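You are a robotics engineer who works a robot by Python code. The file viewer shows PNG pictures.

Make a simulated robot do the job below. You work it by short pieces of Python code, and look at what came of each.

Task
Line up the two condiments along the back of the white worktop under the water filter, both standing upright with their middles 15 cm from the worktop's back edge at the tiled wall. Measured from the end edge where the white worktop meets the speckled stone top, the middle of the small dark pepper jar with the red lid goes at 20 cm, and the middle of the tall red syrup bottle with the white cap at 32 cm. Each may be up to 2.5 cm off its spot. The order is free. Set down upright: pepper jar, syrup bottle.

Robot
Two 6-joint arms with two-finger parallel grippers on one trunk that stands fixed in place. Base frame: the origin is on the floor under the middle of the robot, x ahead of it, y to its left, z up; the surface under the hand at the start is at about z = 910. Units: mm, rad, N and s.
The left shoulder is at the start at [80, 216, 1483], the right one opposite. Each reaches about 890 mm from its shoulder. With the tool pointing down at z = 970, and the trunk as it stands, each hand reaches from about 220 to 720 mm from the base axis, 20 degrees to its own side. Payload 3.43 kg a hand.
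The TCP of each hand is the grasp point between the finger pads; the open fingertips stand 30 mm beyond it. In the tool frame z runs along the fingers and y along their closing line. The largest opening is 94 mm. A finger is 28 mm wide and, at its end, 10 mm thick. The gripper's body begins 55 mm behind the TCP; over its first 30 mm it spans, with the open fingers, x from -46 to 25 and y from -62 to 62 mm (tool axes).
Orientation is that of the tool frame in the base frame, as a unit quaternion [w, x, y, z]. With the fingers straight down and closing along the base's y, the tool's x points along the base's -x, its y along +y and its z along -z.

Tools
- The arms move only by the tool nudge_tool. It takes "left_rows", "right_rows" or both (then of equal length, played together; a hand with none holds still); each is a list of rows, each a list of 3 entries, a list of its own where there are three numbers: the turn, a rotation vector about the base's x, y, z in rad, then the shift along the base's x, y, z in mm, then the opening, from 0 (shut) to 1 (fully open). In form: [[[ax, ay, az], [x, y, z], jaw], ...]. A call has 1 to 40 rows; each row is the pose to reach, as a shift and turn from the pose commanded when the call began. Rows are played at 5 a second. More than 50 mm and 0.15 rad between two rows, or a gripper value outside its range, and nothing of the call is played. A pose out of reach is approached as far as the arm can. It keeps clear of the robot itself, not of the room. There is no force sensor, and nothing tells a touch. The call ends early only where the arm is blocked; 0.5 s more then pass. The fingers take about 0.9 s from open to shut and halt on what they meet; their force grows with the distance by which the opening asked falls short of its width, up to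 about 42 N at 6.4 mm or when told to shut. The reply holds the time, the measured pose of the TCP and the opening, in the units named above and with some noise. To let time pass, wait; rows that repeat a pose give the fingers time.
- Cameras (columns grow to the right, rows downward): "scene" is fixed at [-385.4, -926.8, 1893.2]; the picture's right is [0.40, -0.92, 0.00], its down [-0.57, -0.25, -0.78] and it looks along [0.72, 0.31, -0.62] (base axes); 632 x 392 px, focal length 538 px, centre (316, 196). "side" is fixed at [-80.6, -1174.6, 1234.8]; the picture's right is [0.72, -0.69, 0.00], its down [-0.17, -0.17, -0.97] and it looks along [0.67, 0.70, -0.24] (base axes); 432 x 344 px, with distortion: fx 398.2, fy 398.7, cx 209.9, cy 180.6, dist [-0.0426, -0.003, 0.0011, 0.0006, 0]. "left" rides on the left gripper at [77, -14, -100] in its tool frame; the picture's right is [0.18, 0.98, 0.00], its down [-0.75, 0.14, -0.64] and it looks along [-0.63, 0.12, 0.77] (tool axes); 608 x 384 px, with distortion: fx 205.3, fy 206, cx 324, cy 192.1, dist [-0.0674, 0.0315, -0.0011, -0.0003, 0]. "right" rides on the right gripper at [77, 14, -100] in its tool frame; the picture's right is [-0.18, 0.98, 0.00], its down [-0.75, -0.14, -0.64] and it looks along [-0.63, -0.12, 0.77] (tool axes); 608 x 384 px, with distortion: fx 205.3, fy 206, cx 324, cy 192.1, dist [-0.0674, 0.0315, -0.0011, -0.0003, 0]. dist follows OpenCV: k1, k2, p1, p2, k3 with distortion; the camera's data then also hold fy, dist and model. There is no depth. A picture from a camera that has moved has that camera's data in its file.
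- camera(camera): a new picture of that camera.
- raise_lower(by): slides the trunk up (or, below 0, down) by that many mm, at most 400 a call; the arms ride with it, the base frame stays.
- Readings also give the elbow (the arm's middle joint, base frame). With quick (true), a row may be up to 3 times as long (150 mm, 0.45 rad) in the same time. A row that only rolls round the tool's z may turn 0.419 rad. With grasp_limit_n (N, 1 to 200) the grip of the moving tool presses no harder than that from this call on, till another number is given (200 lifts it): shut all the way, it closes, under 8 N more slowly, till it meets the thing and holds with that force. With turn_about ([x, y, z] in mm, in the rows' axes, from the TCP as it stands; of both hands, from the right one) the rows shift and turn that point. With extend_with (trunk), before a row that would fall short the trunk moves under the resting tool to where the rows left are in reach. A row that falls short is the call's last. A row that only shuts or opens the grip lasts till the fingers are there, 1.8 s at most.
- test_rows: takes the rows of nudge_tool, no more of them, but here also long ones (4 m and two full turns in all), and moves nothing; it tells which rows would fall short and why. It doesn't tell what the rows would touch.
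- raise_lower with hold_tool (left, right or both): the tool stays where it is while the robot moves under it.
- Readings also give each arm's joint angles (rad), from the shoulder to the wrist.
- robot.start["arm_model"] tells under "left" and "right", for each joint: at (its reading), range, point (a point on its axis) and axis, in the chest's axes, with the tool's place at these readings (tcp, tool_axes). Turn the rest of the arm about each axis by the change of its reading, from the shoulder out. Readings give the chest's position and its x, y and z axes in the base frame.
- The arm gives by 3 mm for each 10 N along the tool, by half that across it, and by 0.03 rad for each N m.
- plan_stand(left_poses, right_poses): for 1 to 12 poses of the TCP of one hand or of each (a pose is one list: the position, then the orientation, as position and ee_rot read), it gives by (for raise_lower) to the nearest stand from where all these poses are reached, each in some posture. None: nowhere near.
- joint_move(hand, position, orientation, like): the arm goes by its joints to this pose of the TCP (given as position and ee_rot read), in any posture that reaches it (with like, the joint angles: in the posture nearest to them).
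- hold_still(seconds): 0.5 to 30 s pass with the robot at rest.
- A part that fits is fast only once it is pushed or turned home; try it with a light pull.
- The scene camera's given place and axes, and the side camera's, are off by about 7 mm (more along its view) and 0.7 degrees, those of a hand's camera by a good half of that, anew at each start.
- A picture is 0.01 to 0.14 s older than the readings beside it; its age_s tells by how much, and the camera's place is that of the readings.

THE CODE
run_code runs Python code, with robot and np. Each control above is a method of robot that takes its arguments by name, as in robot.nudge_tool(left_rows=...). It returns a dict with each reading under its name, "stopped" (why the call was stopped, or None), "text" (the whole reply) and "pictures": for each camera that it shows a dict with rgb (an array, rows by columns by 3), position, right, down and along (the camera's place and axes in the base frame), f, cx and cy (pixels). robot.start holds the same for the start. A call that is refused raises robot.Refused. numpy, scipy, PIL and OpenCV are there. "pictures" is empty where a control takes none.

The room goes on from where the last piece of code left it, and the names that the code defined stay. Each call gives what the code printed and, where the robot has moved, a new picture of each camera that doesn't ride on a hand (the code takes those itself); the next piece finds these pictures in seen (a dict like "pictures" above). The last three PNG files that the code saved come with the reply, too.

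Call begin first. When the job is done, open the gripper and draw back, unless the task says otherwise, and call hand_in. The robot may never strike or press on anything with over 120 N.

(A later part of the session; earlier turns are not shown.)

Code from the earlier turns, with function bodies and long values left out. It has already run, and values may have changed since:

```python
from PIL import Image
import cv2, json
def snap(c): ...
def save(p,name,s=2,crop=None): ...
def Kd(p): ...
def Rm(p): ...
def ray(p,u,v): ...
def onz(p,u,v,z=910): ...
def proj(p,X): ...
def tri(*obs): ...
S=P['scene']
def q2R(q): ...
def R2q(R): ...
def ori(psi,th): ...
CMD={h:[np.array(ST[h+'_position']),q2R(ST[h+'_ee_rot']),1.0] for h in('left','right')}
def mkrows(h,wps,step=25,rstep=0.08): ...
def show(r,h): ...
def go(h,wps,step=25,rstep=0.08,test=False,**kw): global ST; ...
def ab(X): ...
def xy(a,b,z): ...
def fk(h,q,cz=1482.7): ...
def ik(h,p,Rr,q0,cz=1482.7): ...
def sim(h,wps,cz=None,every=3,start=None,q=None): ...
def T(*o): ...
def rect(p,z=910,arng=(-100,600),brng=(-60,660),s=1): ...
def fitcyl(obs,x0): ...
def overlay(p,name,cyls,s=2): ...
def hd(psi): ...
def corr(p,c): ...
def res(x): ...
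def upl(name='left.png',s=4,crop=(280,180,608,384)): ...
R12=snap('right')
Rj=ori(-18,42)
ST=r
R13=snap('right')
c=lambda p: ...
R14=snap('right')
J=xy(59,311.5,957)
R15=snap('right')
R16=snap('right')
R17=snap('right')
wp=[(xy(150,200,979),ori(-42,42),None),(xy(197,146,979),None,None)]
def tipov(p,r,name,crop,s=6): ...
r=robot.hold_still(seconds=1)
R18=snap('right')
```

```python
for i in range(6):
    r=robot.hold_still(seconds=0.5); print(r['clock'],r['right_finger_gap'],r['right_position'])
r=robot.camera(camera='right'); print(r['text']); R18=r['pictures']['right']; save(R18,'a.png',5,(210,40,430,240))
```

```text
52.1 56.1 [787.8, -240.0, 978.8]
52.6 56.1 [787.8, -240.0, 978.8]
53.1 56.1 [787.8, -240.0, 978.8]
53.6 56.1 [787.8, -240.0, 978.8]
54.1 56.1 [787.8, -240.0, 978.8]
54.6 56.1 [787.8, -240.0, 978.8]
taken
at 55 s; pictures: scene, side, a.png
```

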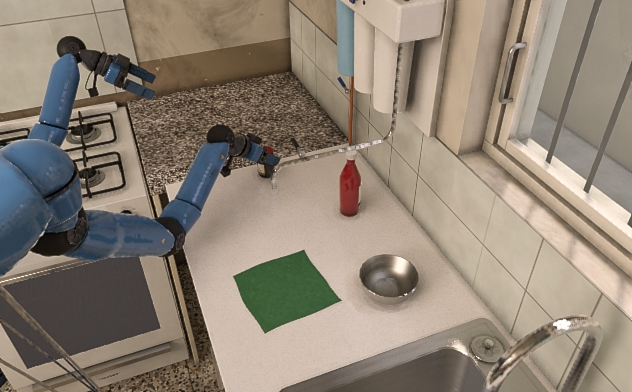

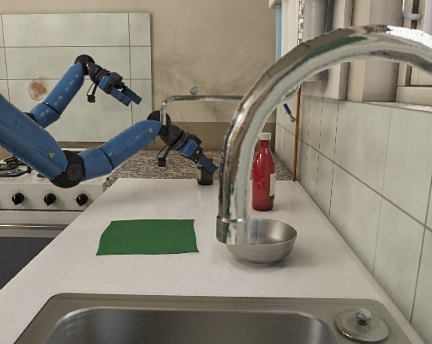

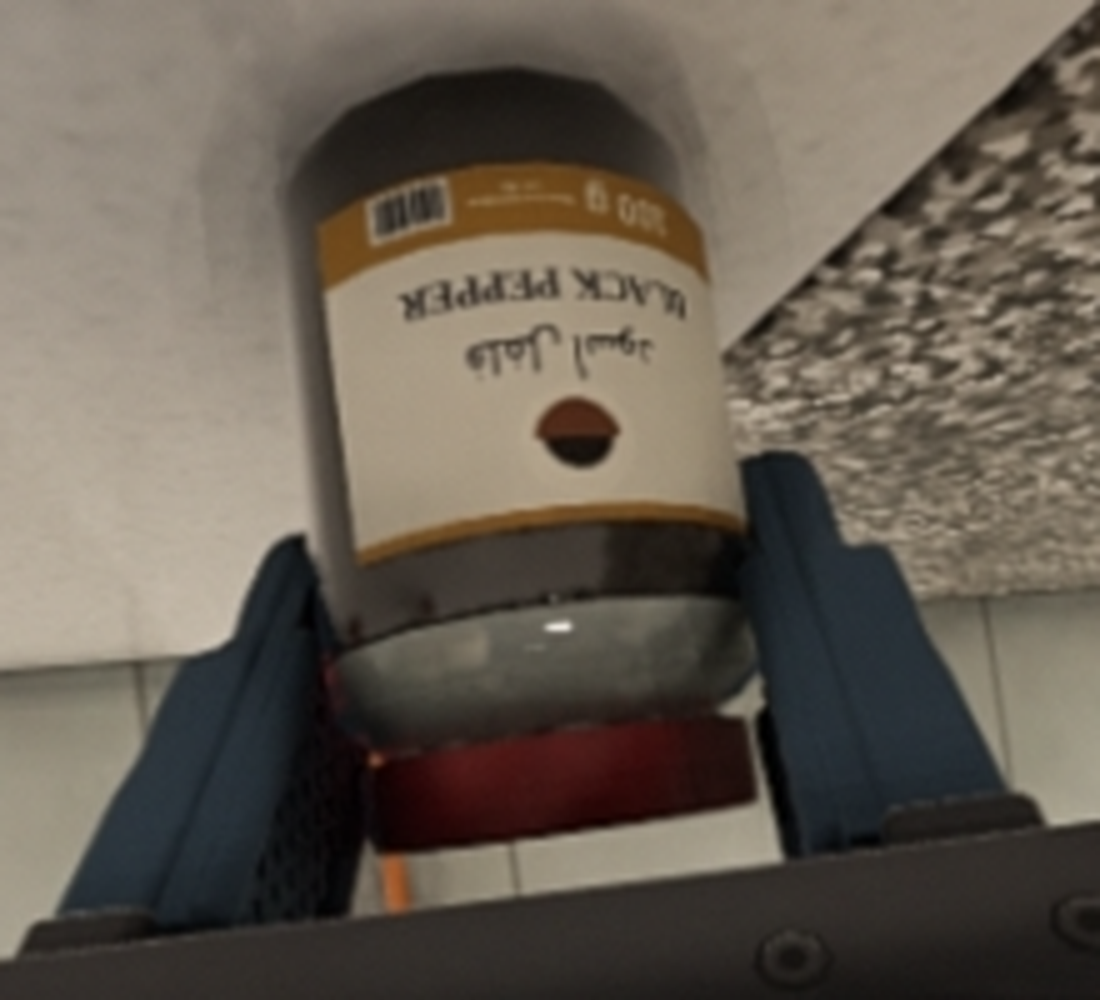

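```python
go('right',[(None,None,.9),(None,None,.9),(None,None,.9)])
J2=J+1.5*hd(-18)
go('right',[(J2,None,None)],step=7)
R19=snap('right'); save(R19,'a.png')
go('right',[(None,None,0.)],grasp_limit_n=25)
for i in range(4):
    r=robot.hold_still(seconds=0.6); print(r['clock'],r['right_finger_gap'],r['right_position'])
R20=snap('right'); save(R20,'b.png')
```

```text
right [787.5, -240.3, 978.7] psi -17.7 th 41.9 rolly 0.002 gap 84.8 elbow [338.8, -205.4, 1015.6] q [-0.038, 0.688, 0.0, 1.309, -0.274, -1.201, 0.34] chest 1273.7 stopped None
right [789.9, -242.2, 955.4] psi -17.9 th 41.9 rolly 0.001 gap 84.8 elbow [334.7, -205.3, 1013.8] q [-0.037, 0.675, 0.0, 1.262, -0.279, -1.143, 0.356] chest 1273.7 stopped None
right [790.4, -240.8, 956.5] psi -17.9 th 41.9 rolly -0.001 gap 59.9 elbow [335.2, -206.5, 1014.0] q [-0.037, 0.677, 0.0, 1.258, -0.283, -1.145, 0.356] chest 1273.8 stopped None
59.2 59.9 [790.4, -240.8, 956.5]
59.8 59.9 [790.4, -240.8, 956.5]
60.4 59.9 [790.4, -240.8, 956.5]
61.0 59.9 [790.4, -240.8, 956.5]
at 61 s; pictures: scene, side, a.png, b.png
```

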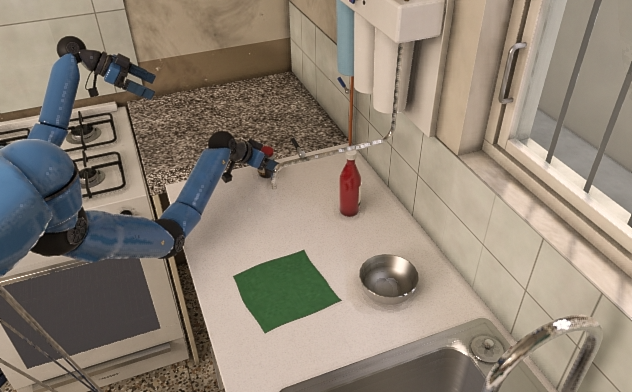

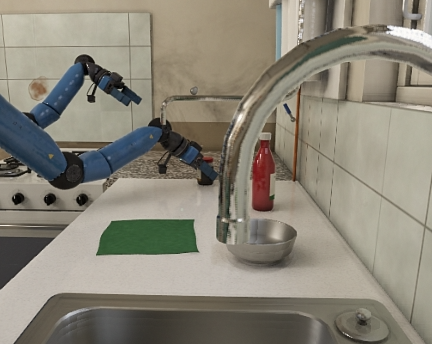

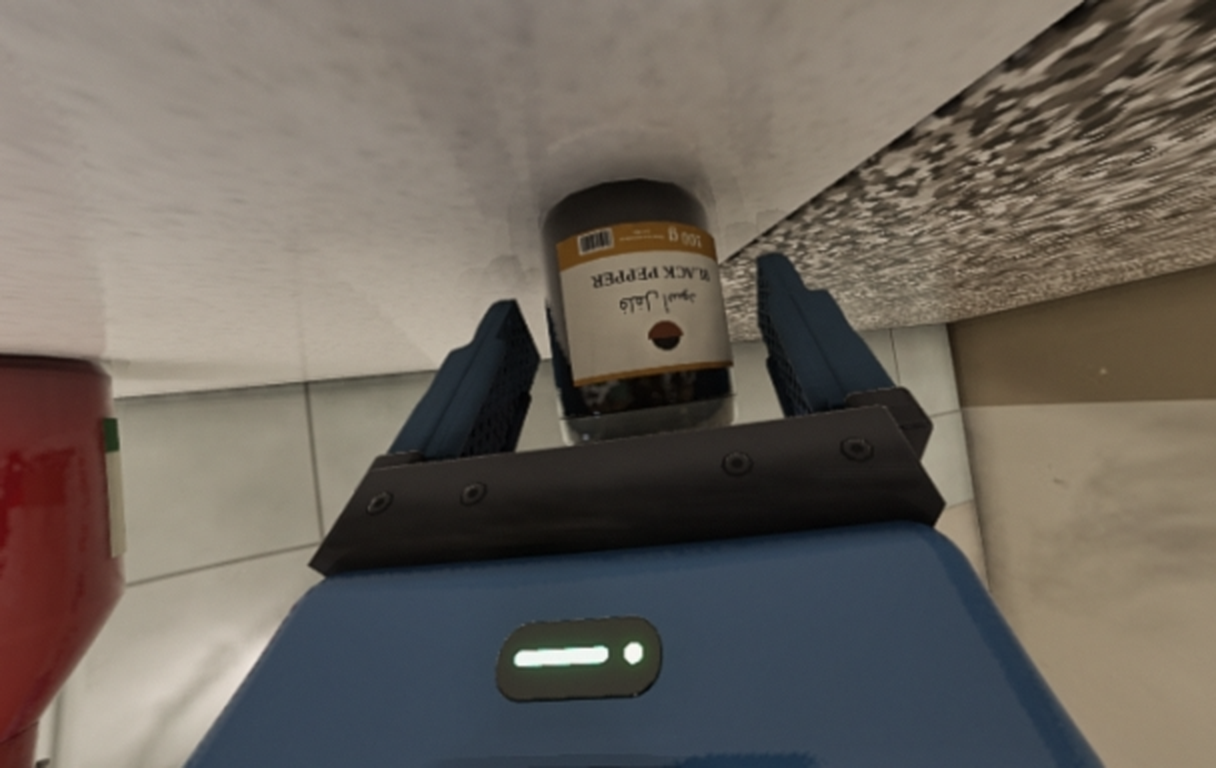

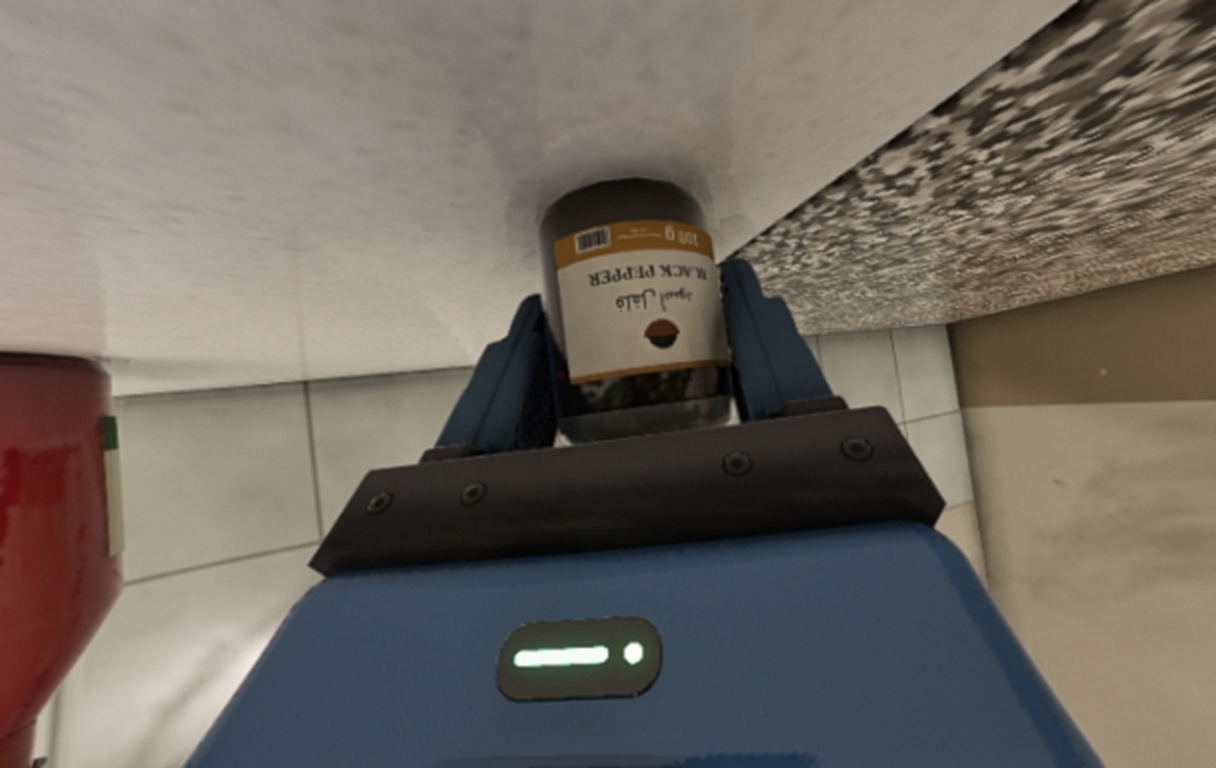

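```python
go('right',[(J2+[0,0,8],None,None)],step=2)
R21=snap('right')
r=robot.hold_still(seconds=1); show(r,'right')
R22=snap('right')
Image.fromarray(np.hstack([p['rgb'][40:240,230:410] for p in(R20,R21,R22)])).resize((1620,600),Image.LANCZOS).save('a.png')
```

```text
right [791.4, -240.3, 964.3] psi -17.7 th 42.1 rolly 0.001 gap 59.9 elbow [337.3, -205.4, 1016.6] q [-0.037, 0.684, 0.0, 1.276, -0.278, -1.168, 0.349] chest 1273.4 stopped None
right [791.4, -240.3, 964.1] psi -17.7 th 42.1 rolly 0.001 gap 59.9 elbow [337.3, -205.4, 1016.6] q [-0.038, 0.684, 0.0, 1.276, -0.278, -1.166, 0.351] chest 1273.4 stopped None
at 63 s; pictures: scene, side, a.png
```

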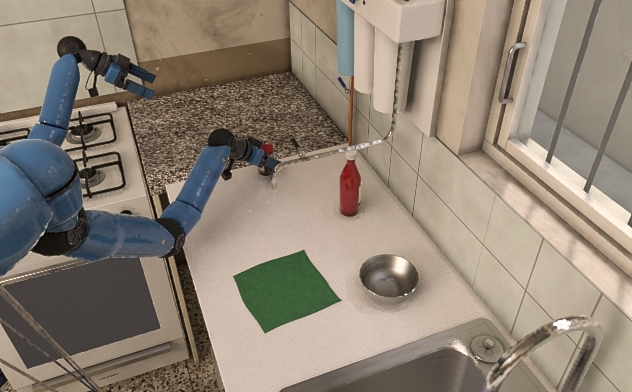

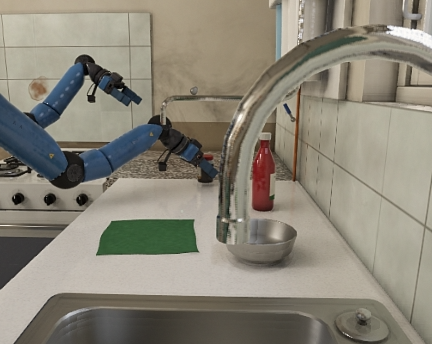

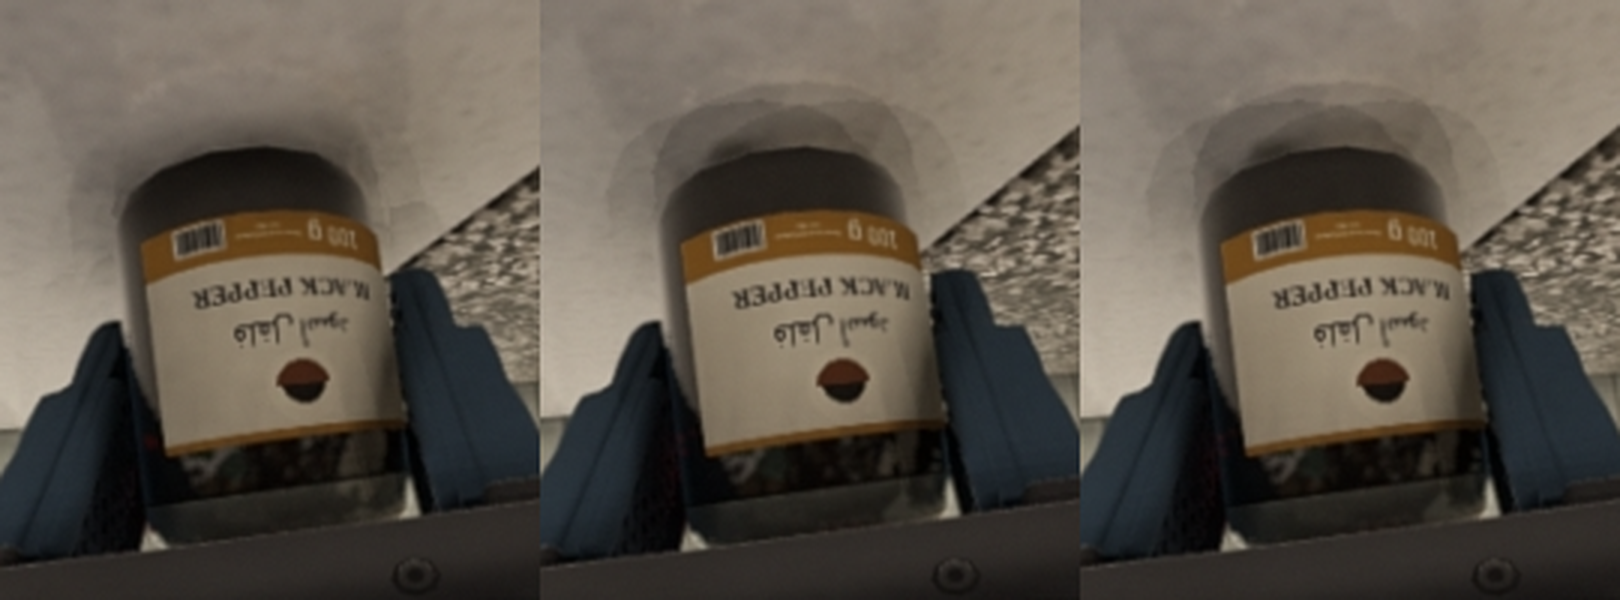

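```python
go('right',[(J2+[0,0,14],None,None),(xy(150,200,971),ori(-42,42),None)],step=12,rstep=.035)
R23=snap('right'); save(R23,'a.png')
```

```text
right [804.7, -384.5, 970.5] psi -41.7 th 42.1 rolly 0.000 gap 59.9 elbow [374.9, -248.8, 1064.1] q [0.11, 0.853, 0.0, 0.976, -0.49, -1.145, 0.661] chest 1273.4 stopped None
at 66 s; pictures: scene, side, a.png
```

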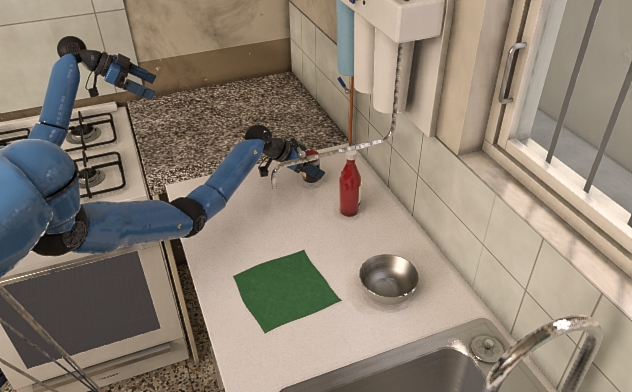

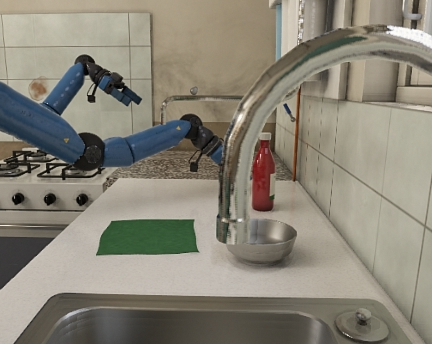

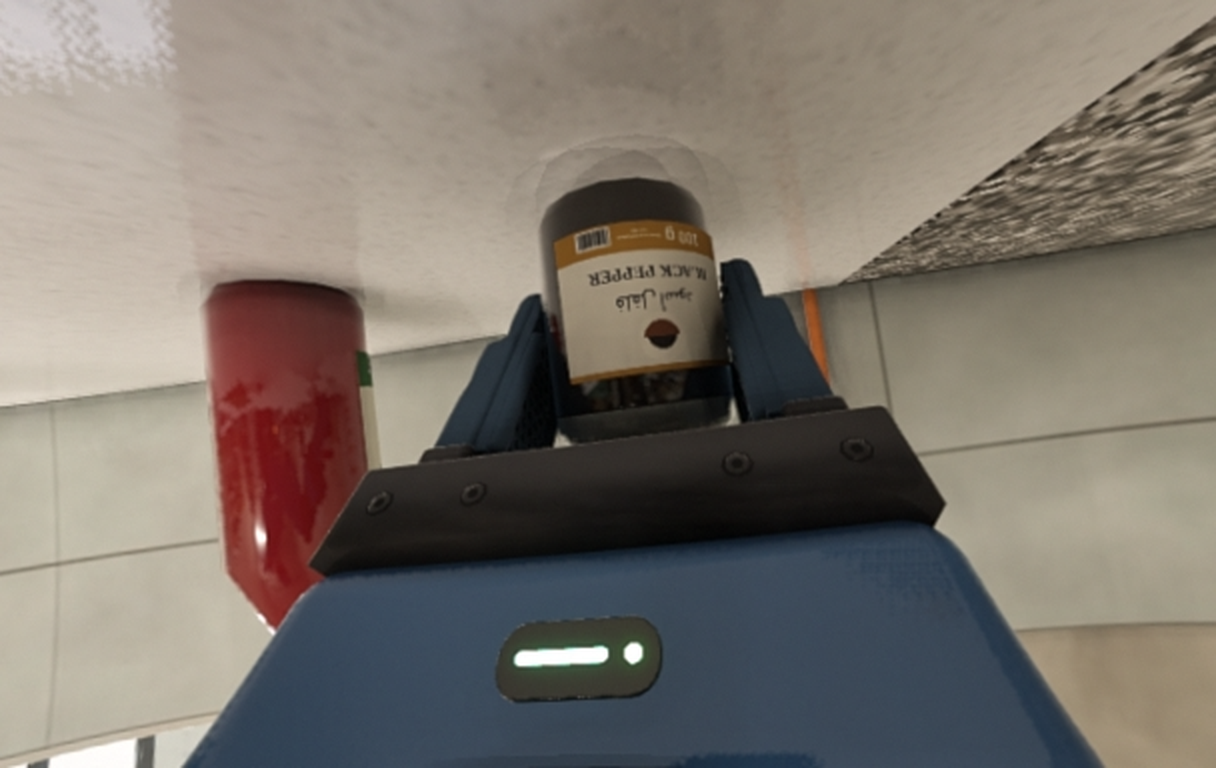

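```python
go('right',[(xy(197,148,971),None,None)],step=12)
go('right',[(xy(197,148,961),None,None)],step=4)
go('right',[(xy(197,148,955.5),None,None)],step=2)
R24=snap('right'); save(R24,'a.png')
L6=upl()
```

```text
right [807.0, -453.9, 970.1] psi -41.5 th 42.3 rolly -0.001 gap 59.9 elbow [384.7, -282.8, 1084.3] q [0.22, 0.916, 0.0, 0.853, -0.429, -1.045, 0.583] chest 1273.4 stopped None
right [807.1, -454.3, 960.3] psi -41.7 th 42.1 rolly -0.001 gap 59.9 elbow [382.0, -281.8, 1082.2] q [0.22, 0.911, 0.0, 0.831, -0.438, -1.019, 0.597] chest 1273.4 stopped None
right [806.9, -453.7, 956.6] psi -41.7 th 42.1 rolly -0.001 gap 59.9 elbow [379.8, -276.7, 1079.1] q [0.22, 0.909, 0.0, 0.82, -0.442, -1.007, 0.604] chest 1273.5 stopped None
at 70 s; pictures: scene, side, a.png, left.png
```

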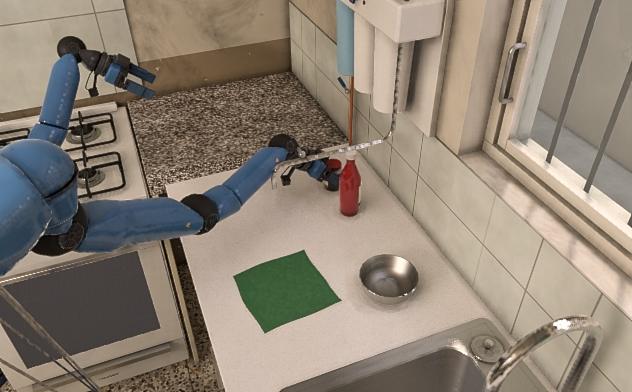

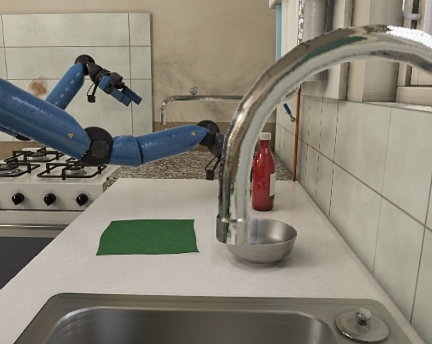

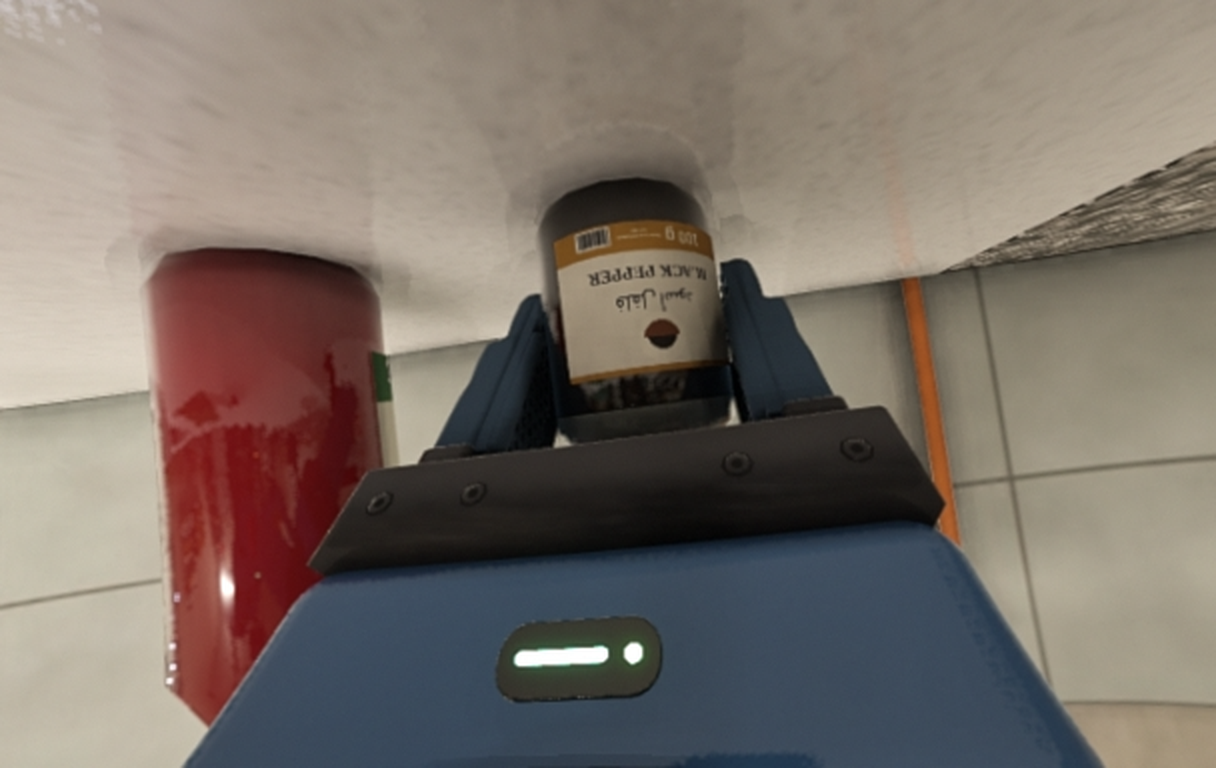

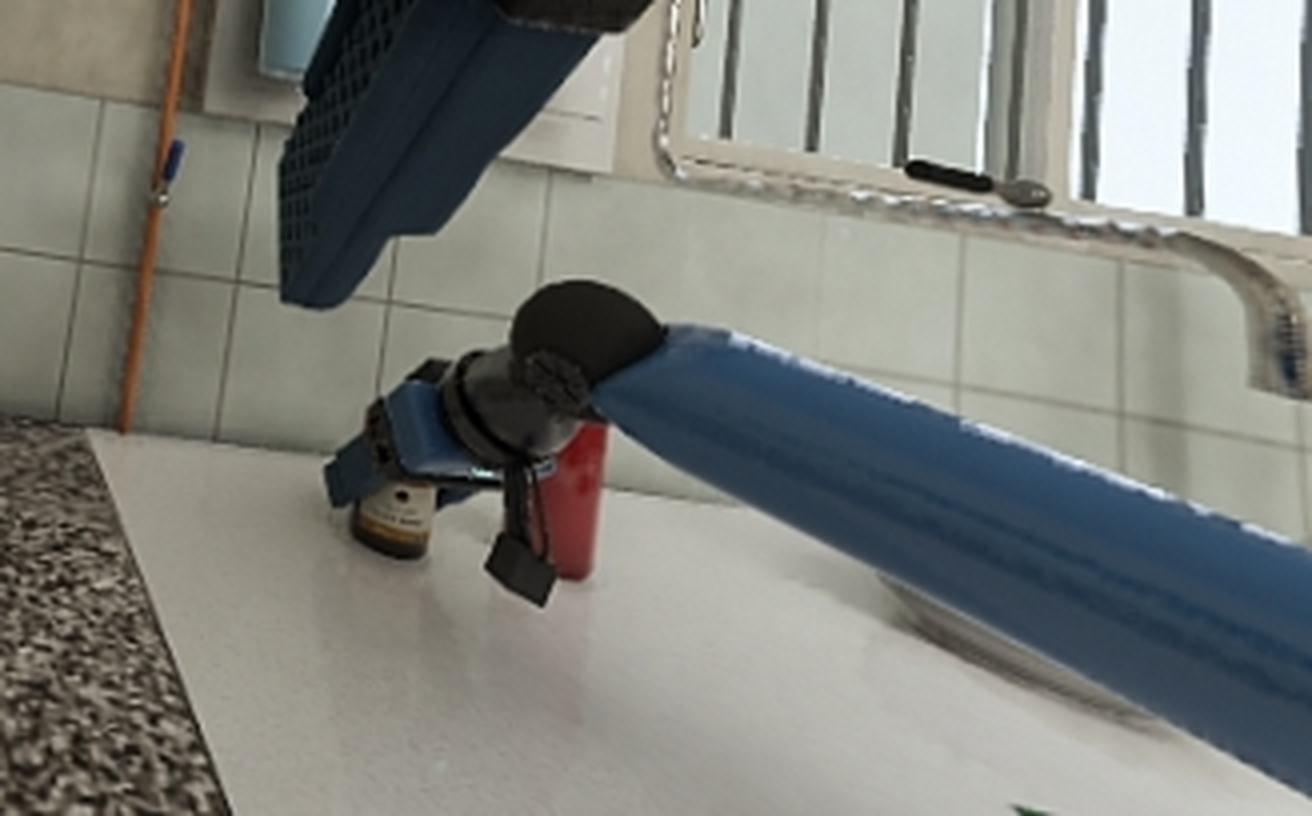

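```python
go('right',[(None,None,.72),(None,None,.8),(None,None,.88),(None,None,.88)])
R25=snap('right'); save(R25,'a.png')
zt=ori(-42,42).apply([0,0,1])
if ST['right_finger_gap']>78:
    go('right',[(CMD['right'][0]-85*zt,None,None)],step=12)
R26=snap('right'); save(R26,'b.png')
```

```text
right [807.0, -453.6, 954.7] psi -41.8 th 42.1 rolly -0.001 gap 82.7 elbow [381.8, -281.7, 1080.2] q [0.22, 0.911, 0.0, 0.815, -0.442, -1.004, 0.606] chest 1273.4 stopped None
right [759.9, -410.5, 1011.4] psi -41.8 th 42.1 rolly -0.001 gap 82.7 elbow [352.2, -262.8, 1033.6] q [0.166, 0.757, 0.0, 1.297, -0.421, -1.323, 0.508] chest 1273.4 stopped None
at 74 s; pictures: scene, side, a.png, b.png
```

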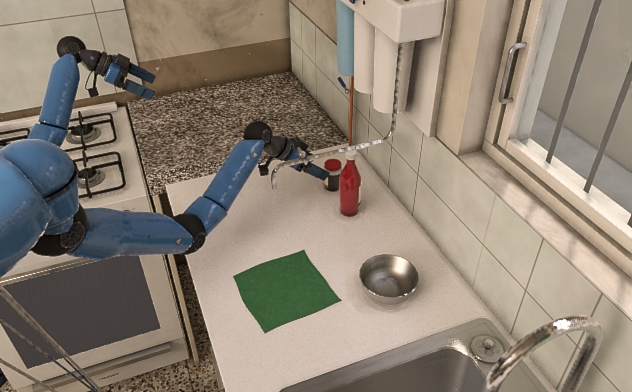

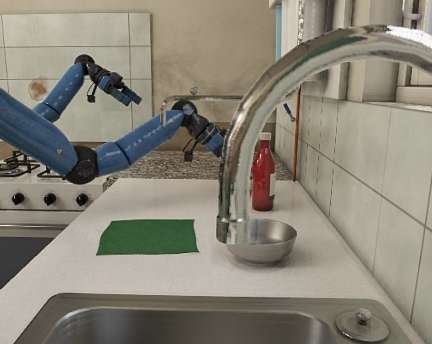

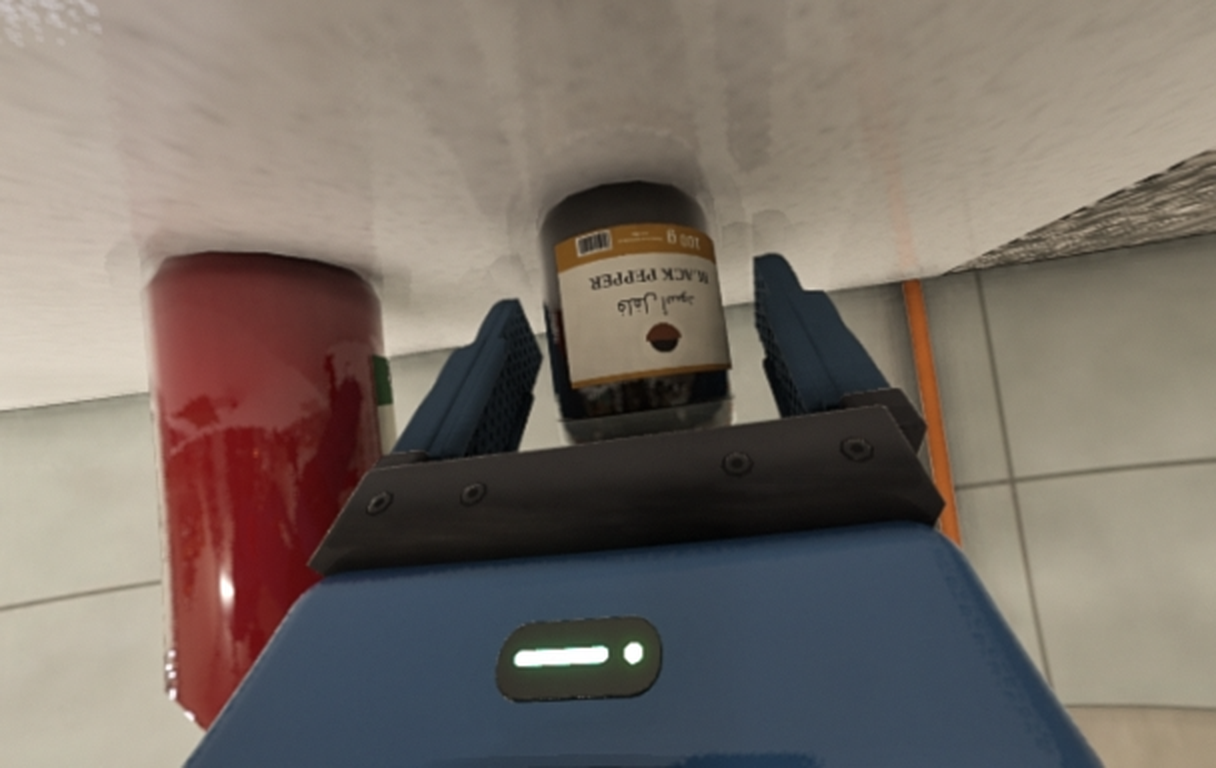

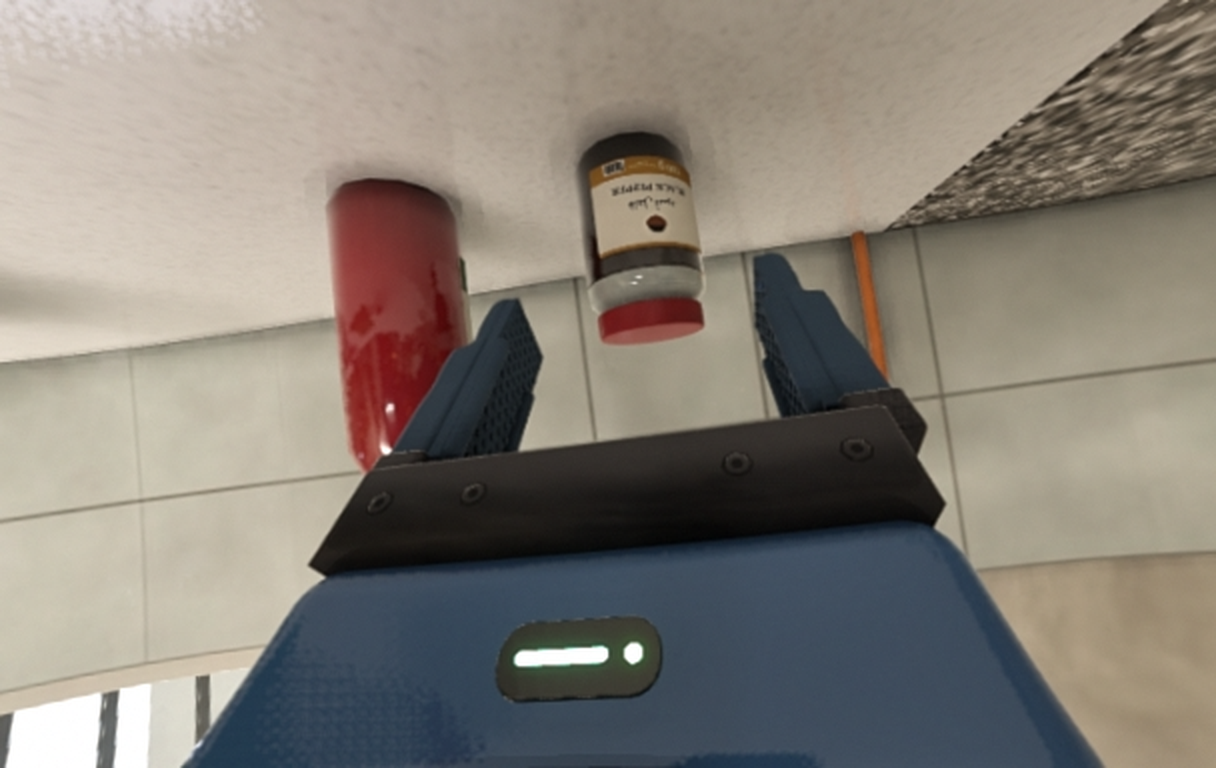

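```python
wp=[(xy(160,290,1060),ori(-42,45),1.),(xy(140,370,1100),ori(-45,45),None)]
sim('right',wp); r=go('right',wp,test=True)
if 'every row' in r['text']:
    go('right',wp,step=20)
R27=snap('right'); save(R27,'a.png')
L7=upl()
```

```text
0 tcp [ 192.  227. 1022.] wrist [ 200.  378. 1161.] elb [ 377.  612. 1034.] q 0.14 0.75 0.00 1.34 -0.43 -1.38 0.52 
3 tcp [ 168.  274. 1050.] wrist [ 176.  420. 1194.] elb [ 360.  627. 1033.] q 0.06 0.75 0.00 1.46 -0.46 -1.54 0.52 
6 tcp [ 150.  330. 1080.] wrist [ 154.  475. 1225.] elb [ 341.  647. 1032.] q -0.04 0.74 0.00 1.59 -0.54 -1.71 0.55 
8 tcp [ 140.  370. 1100.] wrist [ 140.  515. 1245.] elb [ 328.  663. 1032.] q -0.12 0.74 0.00 1.67 -0.61 -1.81 0.57 
9 every row is in reach
right [689.9, -256.0, 1099.3] psi -44.7 th 44.9 rolly -0.000 gap 91.5 elbow [349.1, -186.2, 1031.0] q [-0.12, 0.738, 0.0, 1.679, -0.606, -1.806, 0.564] chest 1273.4 stopped None
at 76 s; pictures: scene, side, a.png, left.png
```

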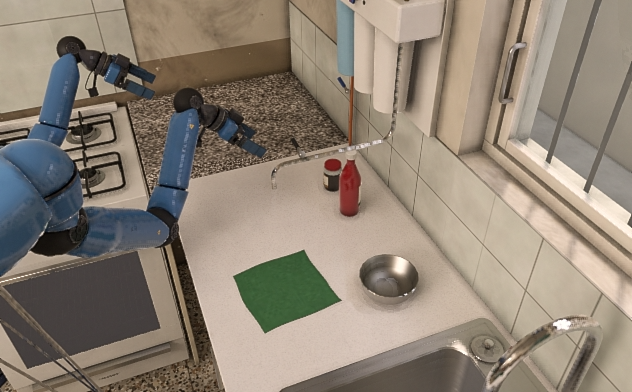

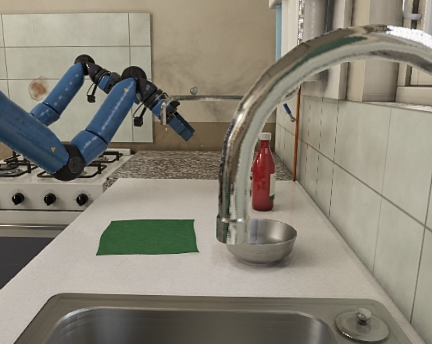

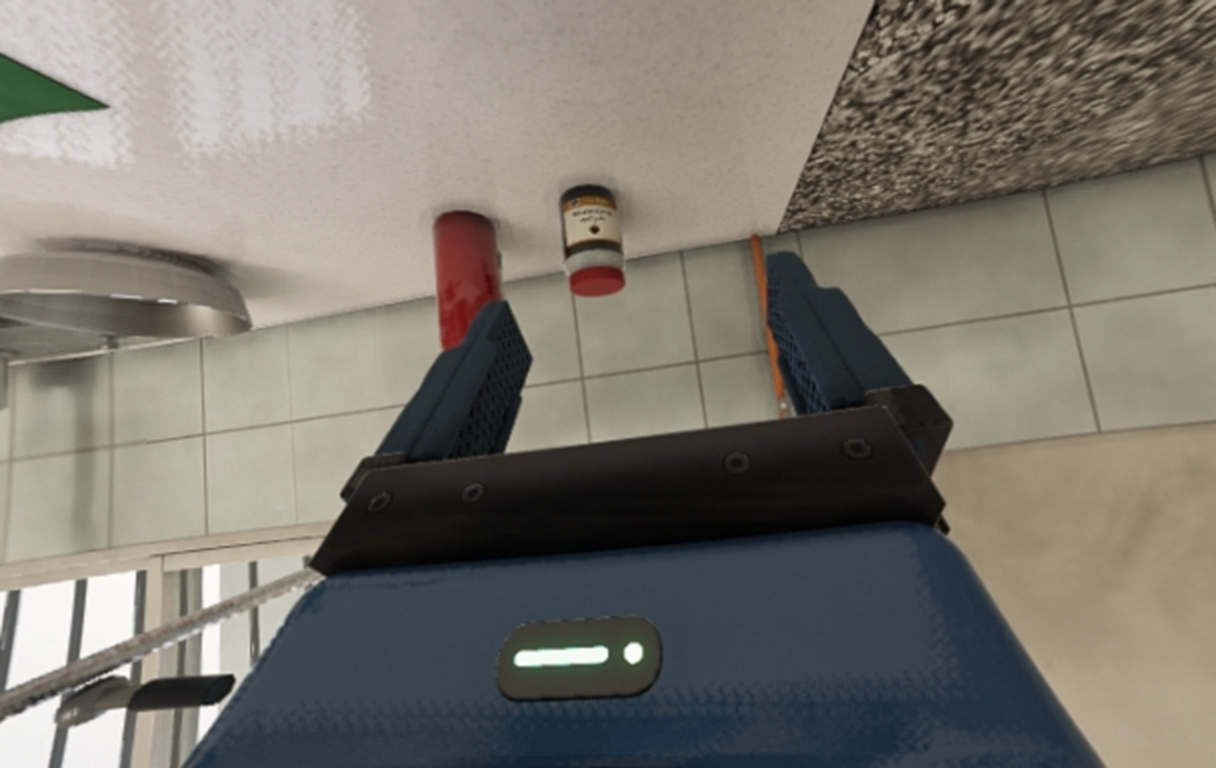

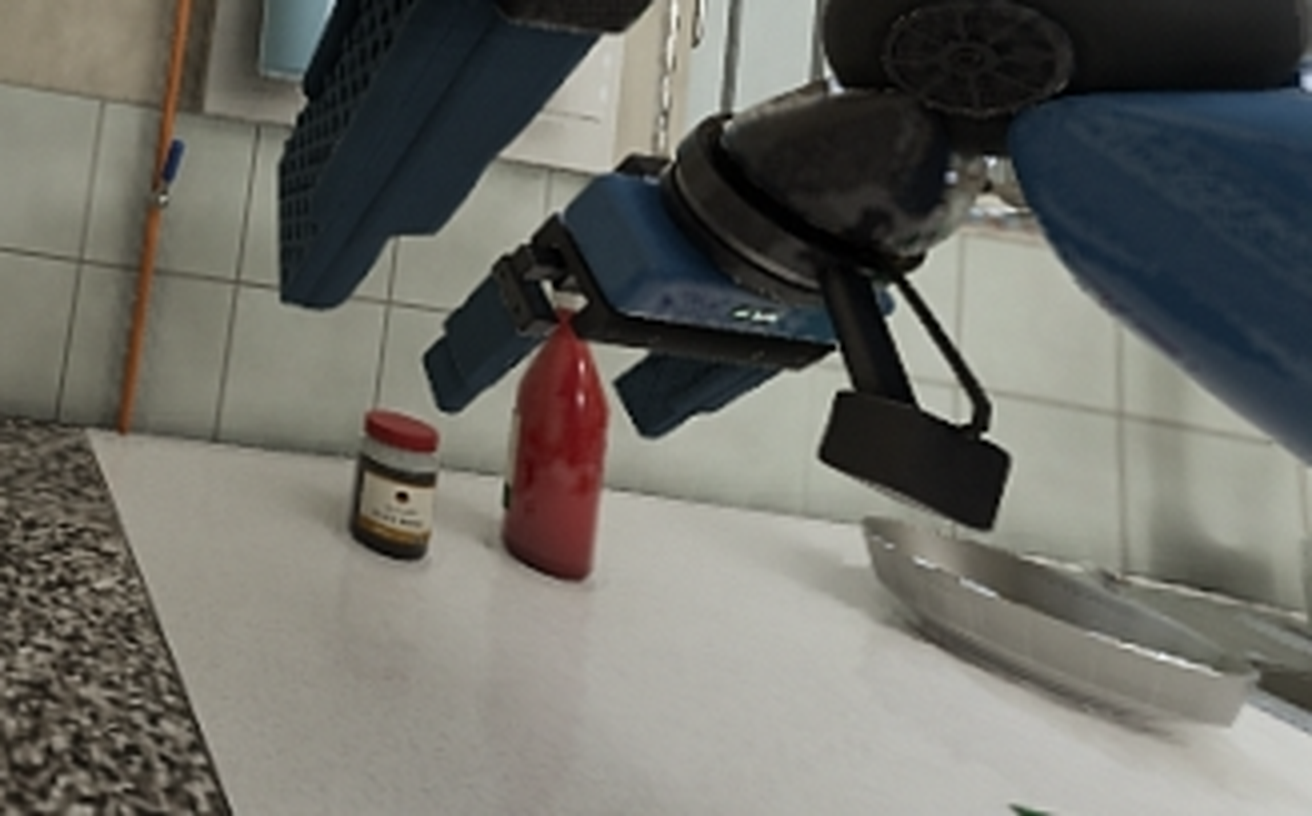

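```python
cyl=[(*xy(197,145,0)[:2],27,[910,970]),(*xy(317,145,0)[:2],29,[910,1020])]
overlay(c(R27),'o.png',cyl)
print('edges',[ab(onz(c(R27),u/2,v/2))[:2] for u,v in[(778,233),(874,0),(681,251),(573,271),(287,324)]])
bo=[(R27,433,230),(R27,440,330),(R27,496,230),(R26,328,215),(R26,345,420),(R26,457,225),(R12,560,125),(R12,684,115),(R14,42,320),(R14,220,325),(R13,231,250),(R13,328,260)]
x,e=fitcyl([(c(p),u,v) for p,u,v in bo],[*xy(317,145,0)[:2],28]); print('bottle',ab([*x[:2],0]),x[2],e)
print('jar lid',T((c(R27),598/2,286/2),(c(R26),653/2,332/2),(seen['scene'],332.5,163.5)))
S2=snap('scene')
Image.fromarray(np.hstack([S['rgb'][110:340,210:440],S2['rgb'][110:340,210:440]])).resize((1380,690),Image.LANCZOS).save('cmp.png')
Image.fromarray(np.hstack([rect(c(R27),arng=(-50,450),brng=(-50,350)),rect(S2,arng=(-50,450),brng=(-50,350)),rect(L7,arng=(-50,450),brng=(-50,350))])).save('rect.png')
```

```text
edges [array([-5.6, -4.9]), array([ -2.1, 283.2]), array([115.8, -10.3]), array([259.4, -13.6]), array([698.2, -12.1])]
bottle [317.3 146.8   0. ] 28.491470266850072 [-0.2 -0.1 -0.7  0.7  1.2 -1.3  0.4 -0.8 -1.2  2.4 -0.8  0.3]
jar lid (array([196.3, 140.3, 993.6]), [2.1, 1.3, 3.3])
at 76 s; pictures: o.png, cmp.png, rect.png
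```

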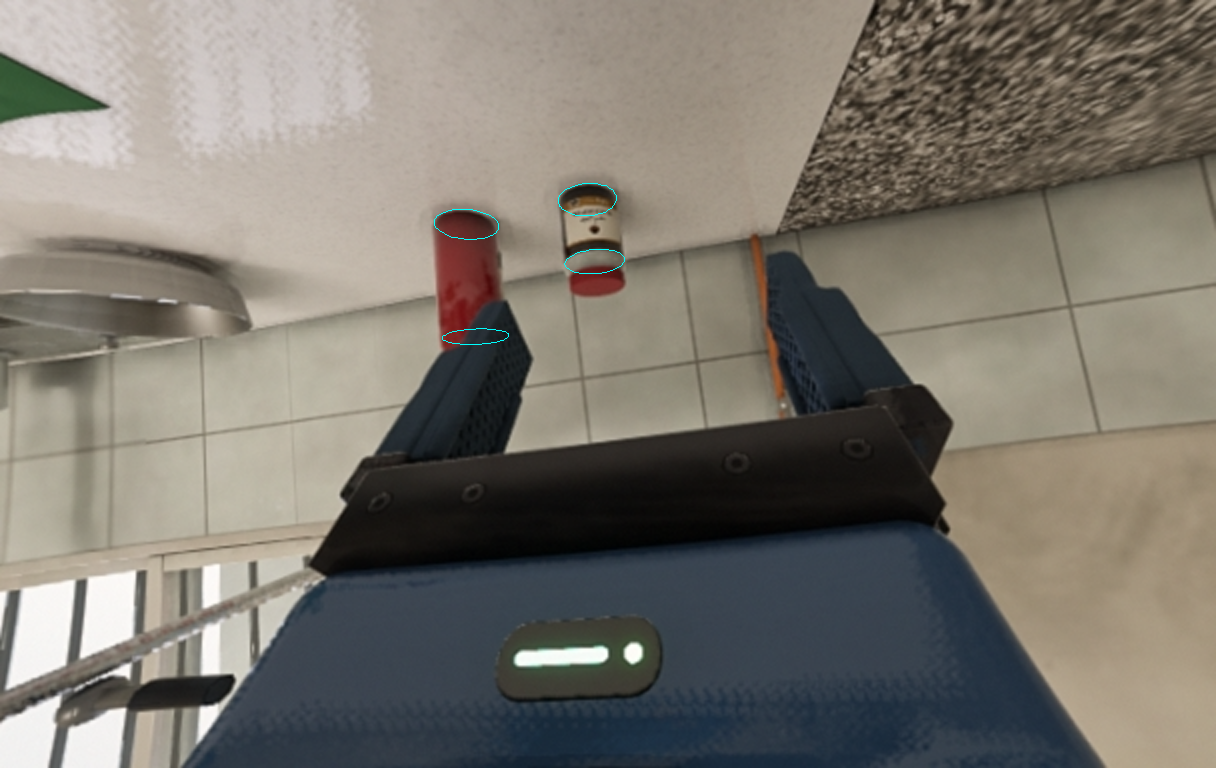

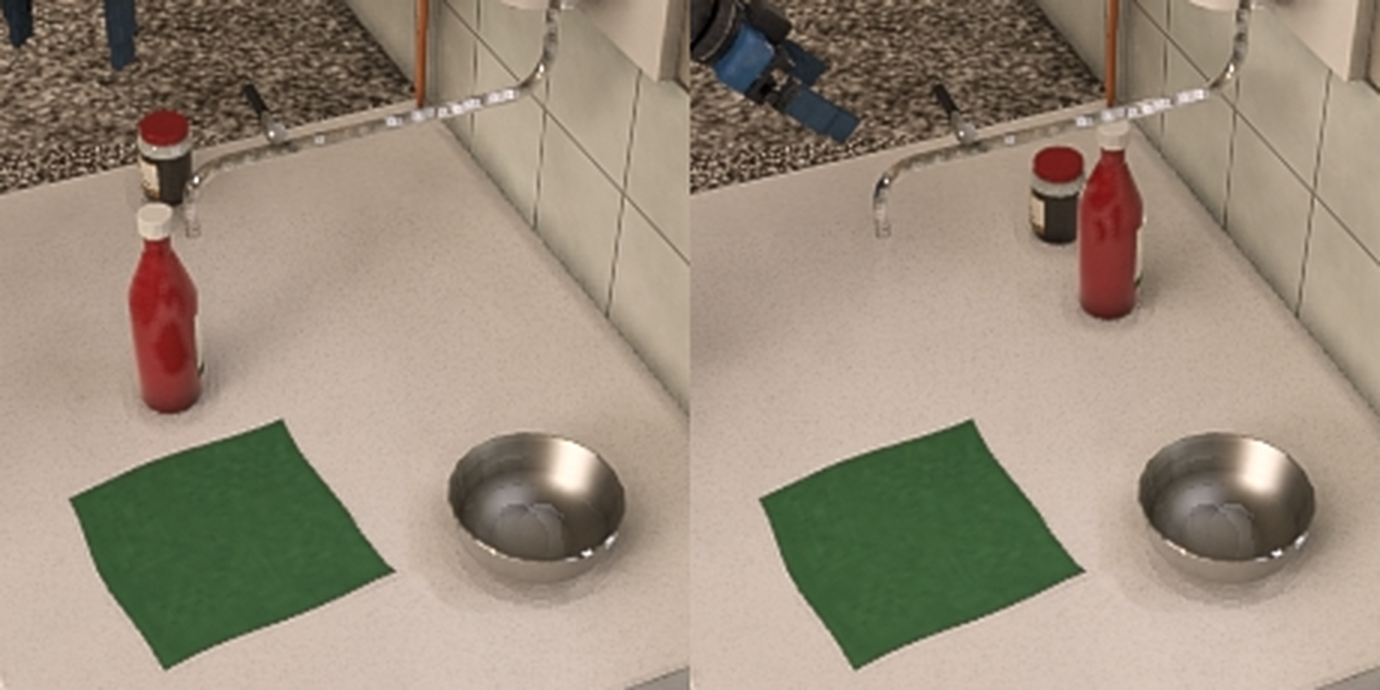

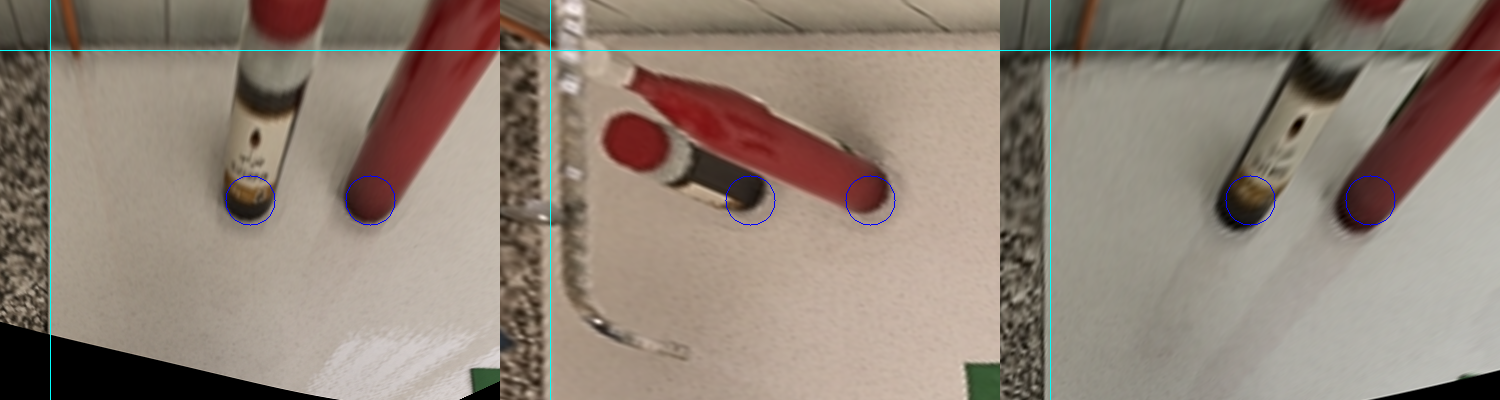

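Request:
hand_in()

```text
Handed in.
```

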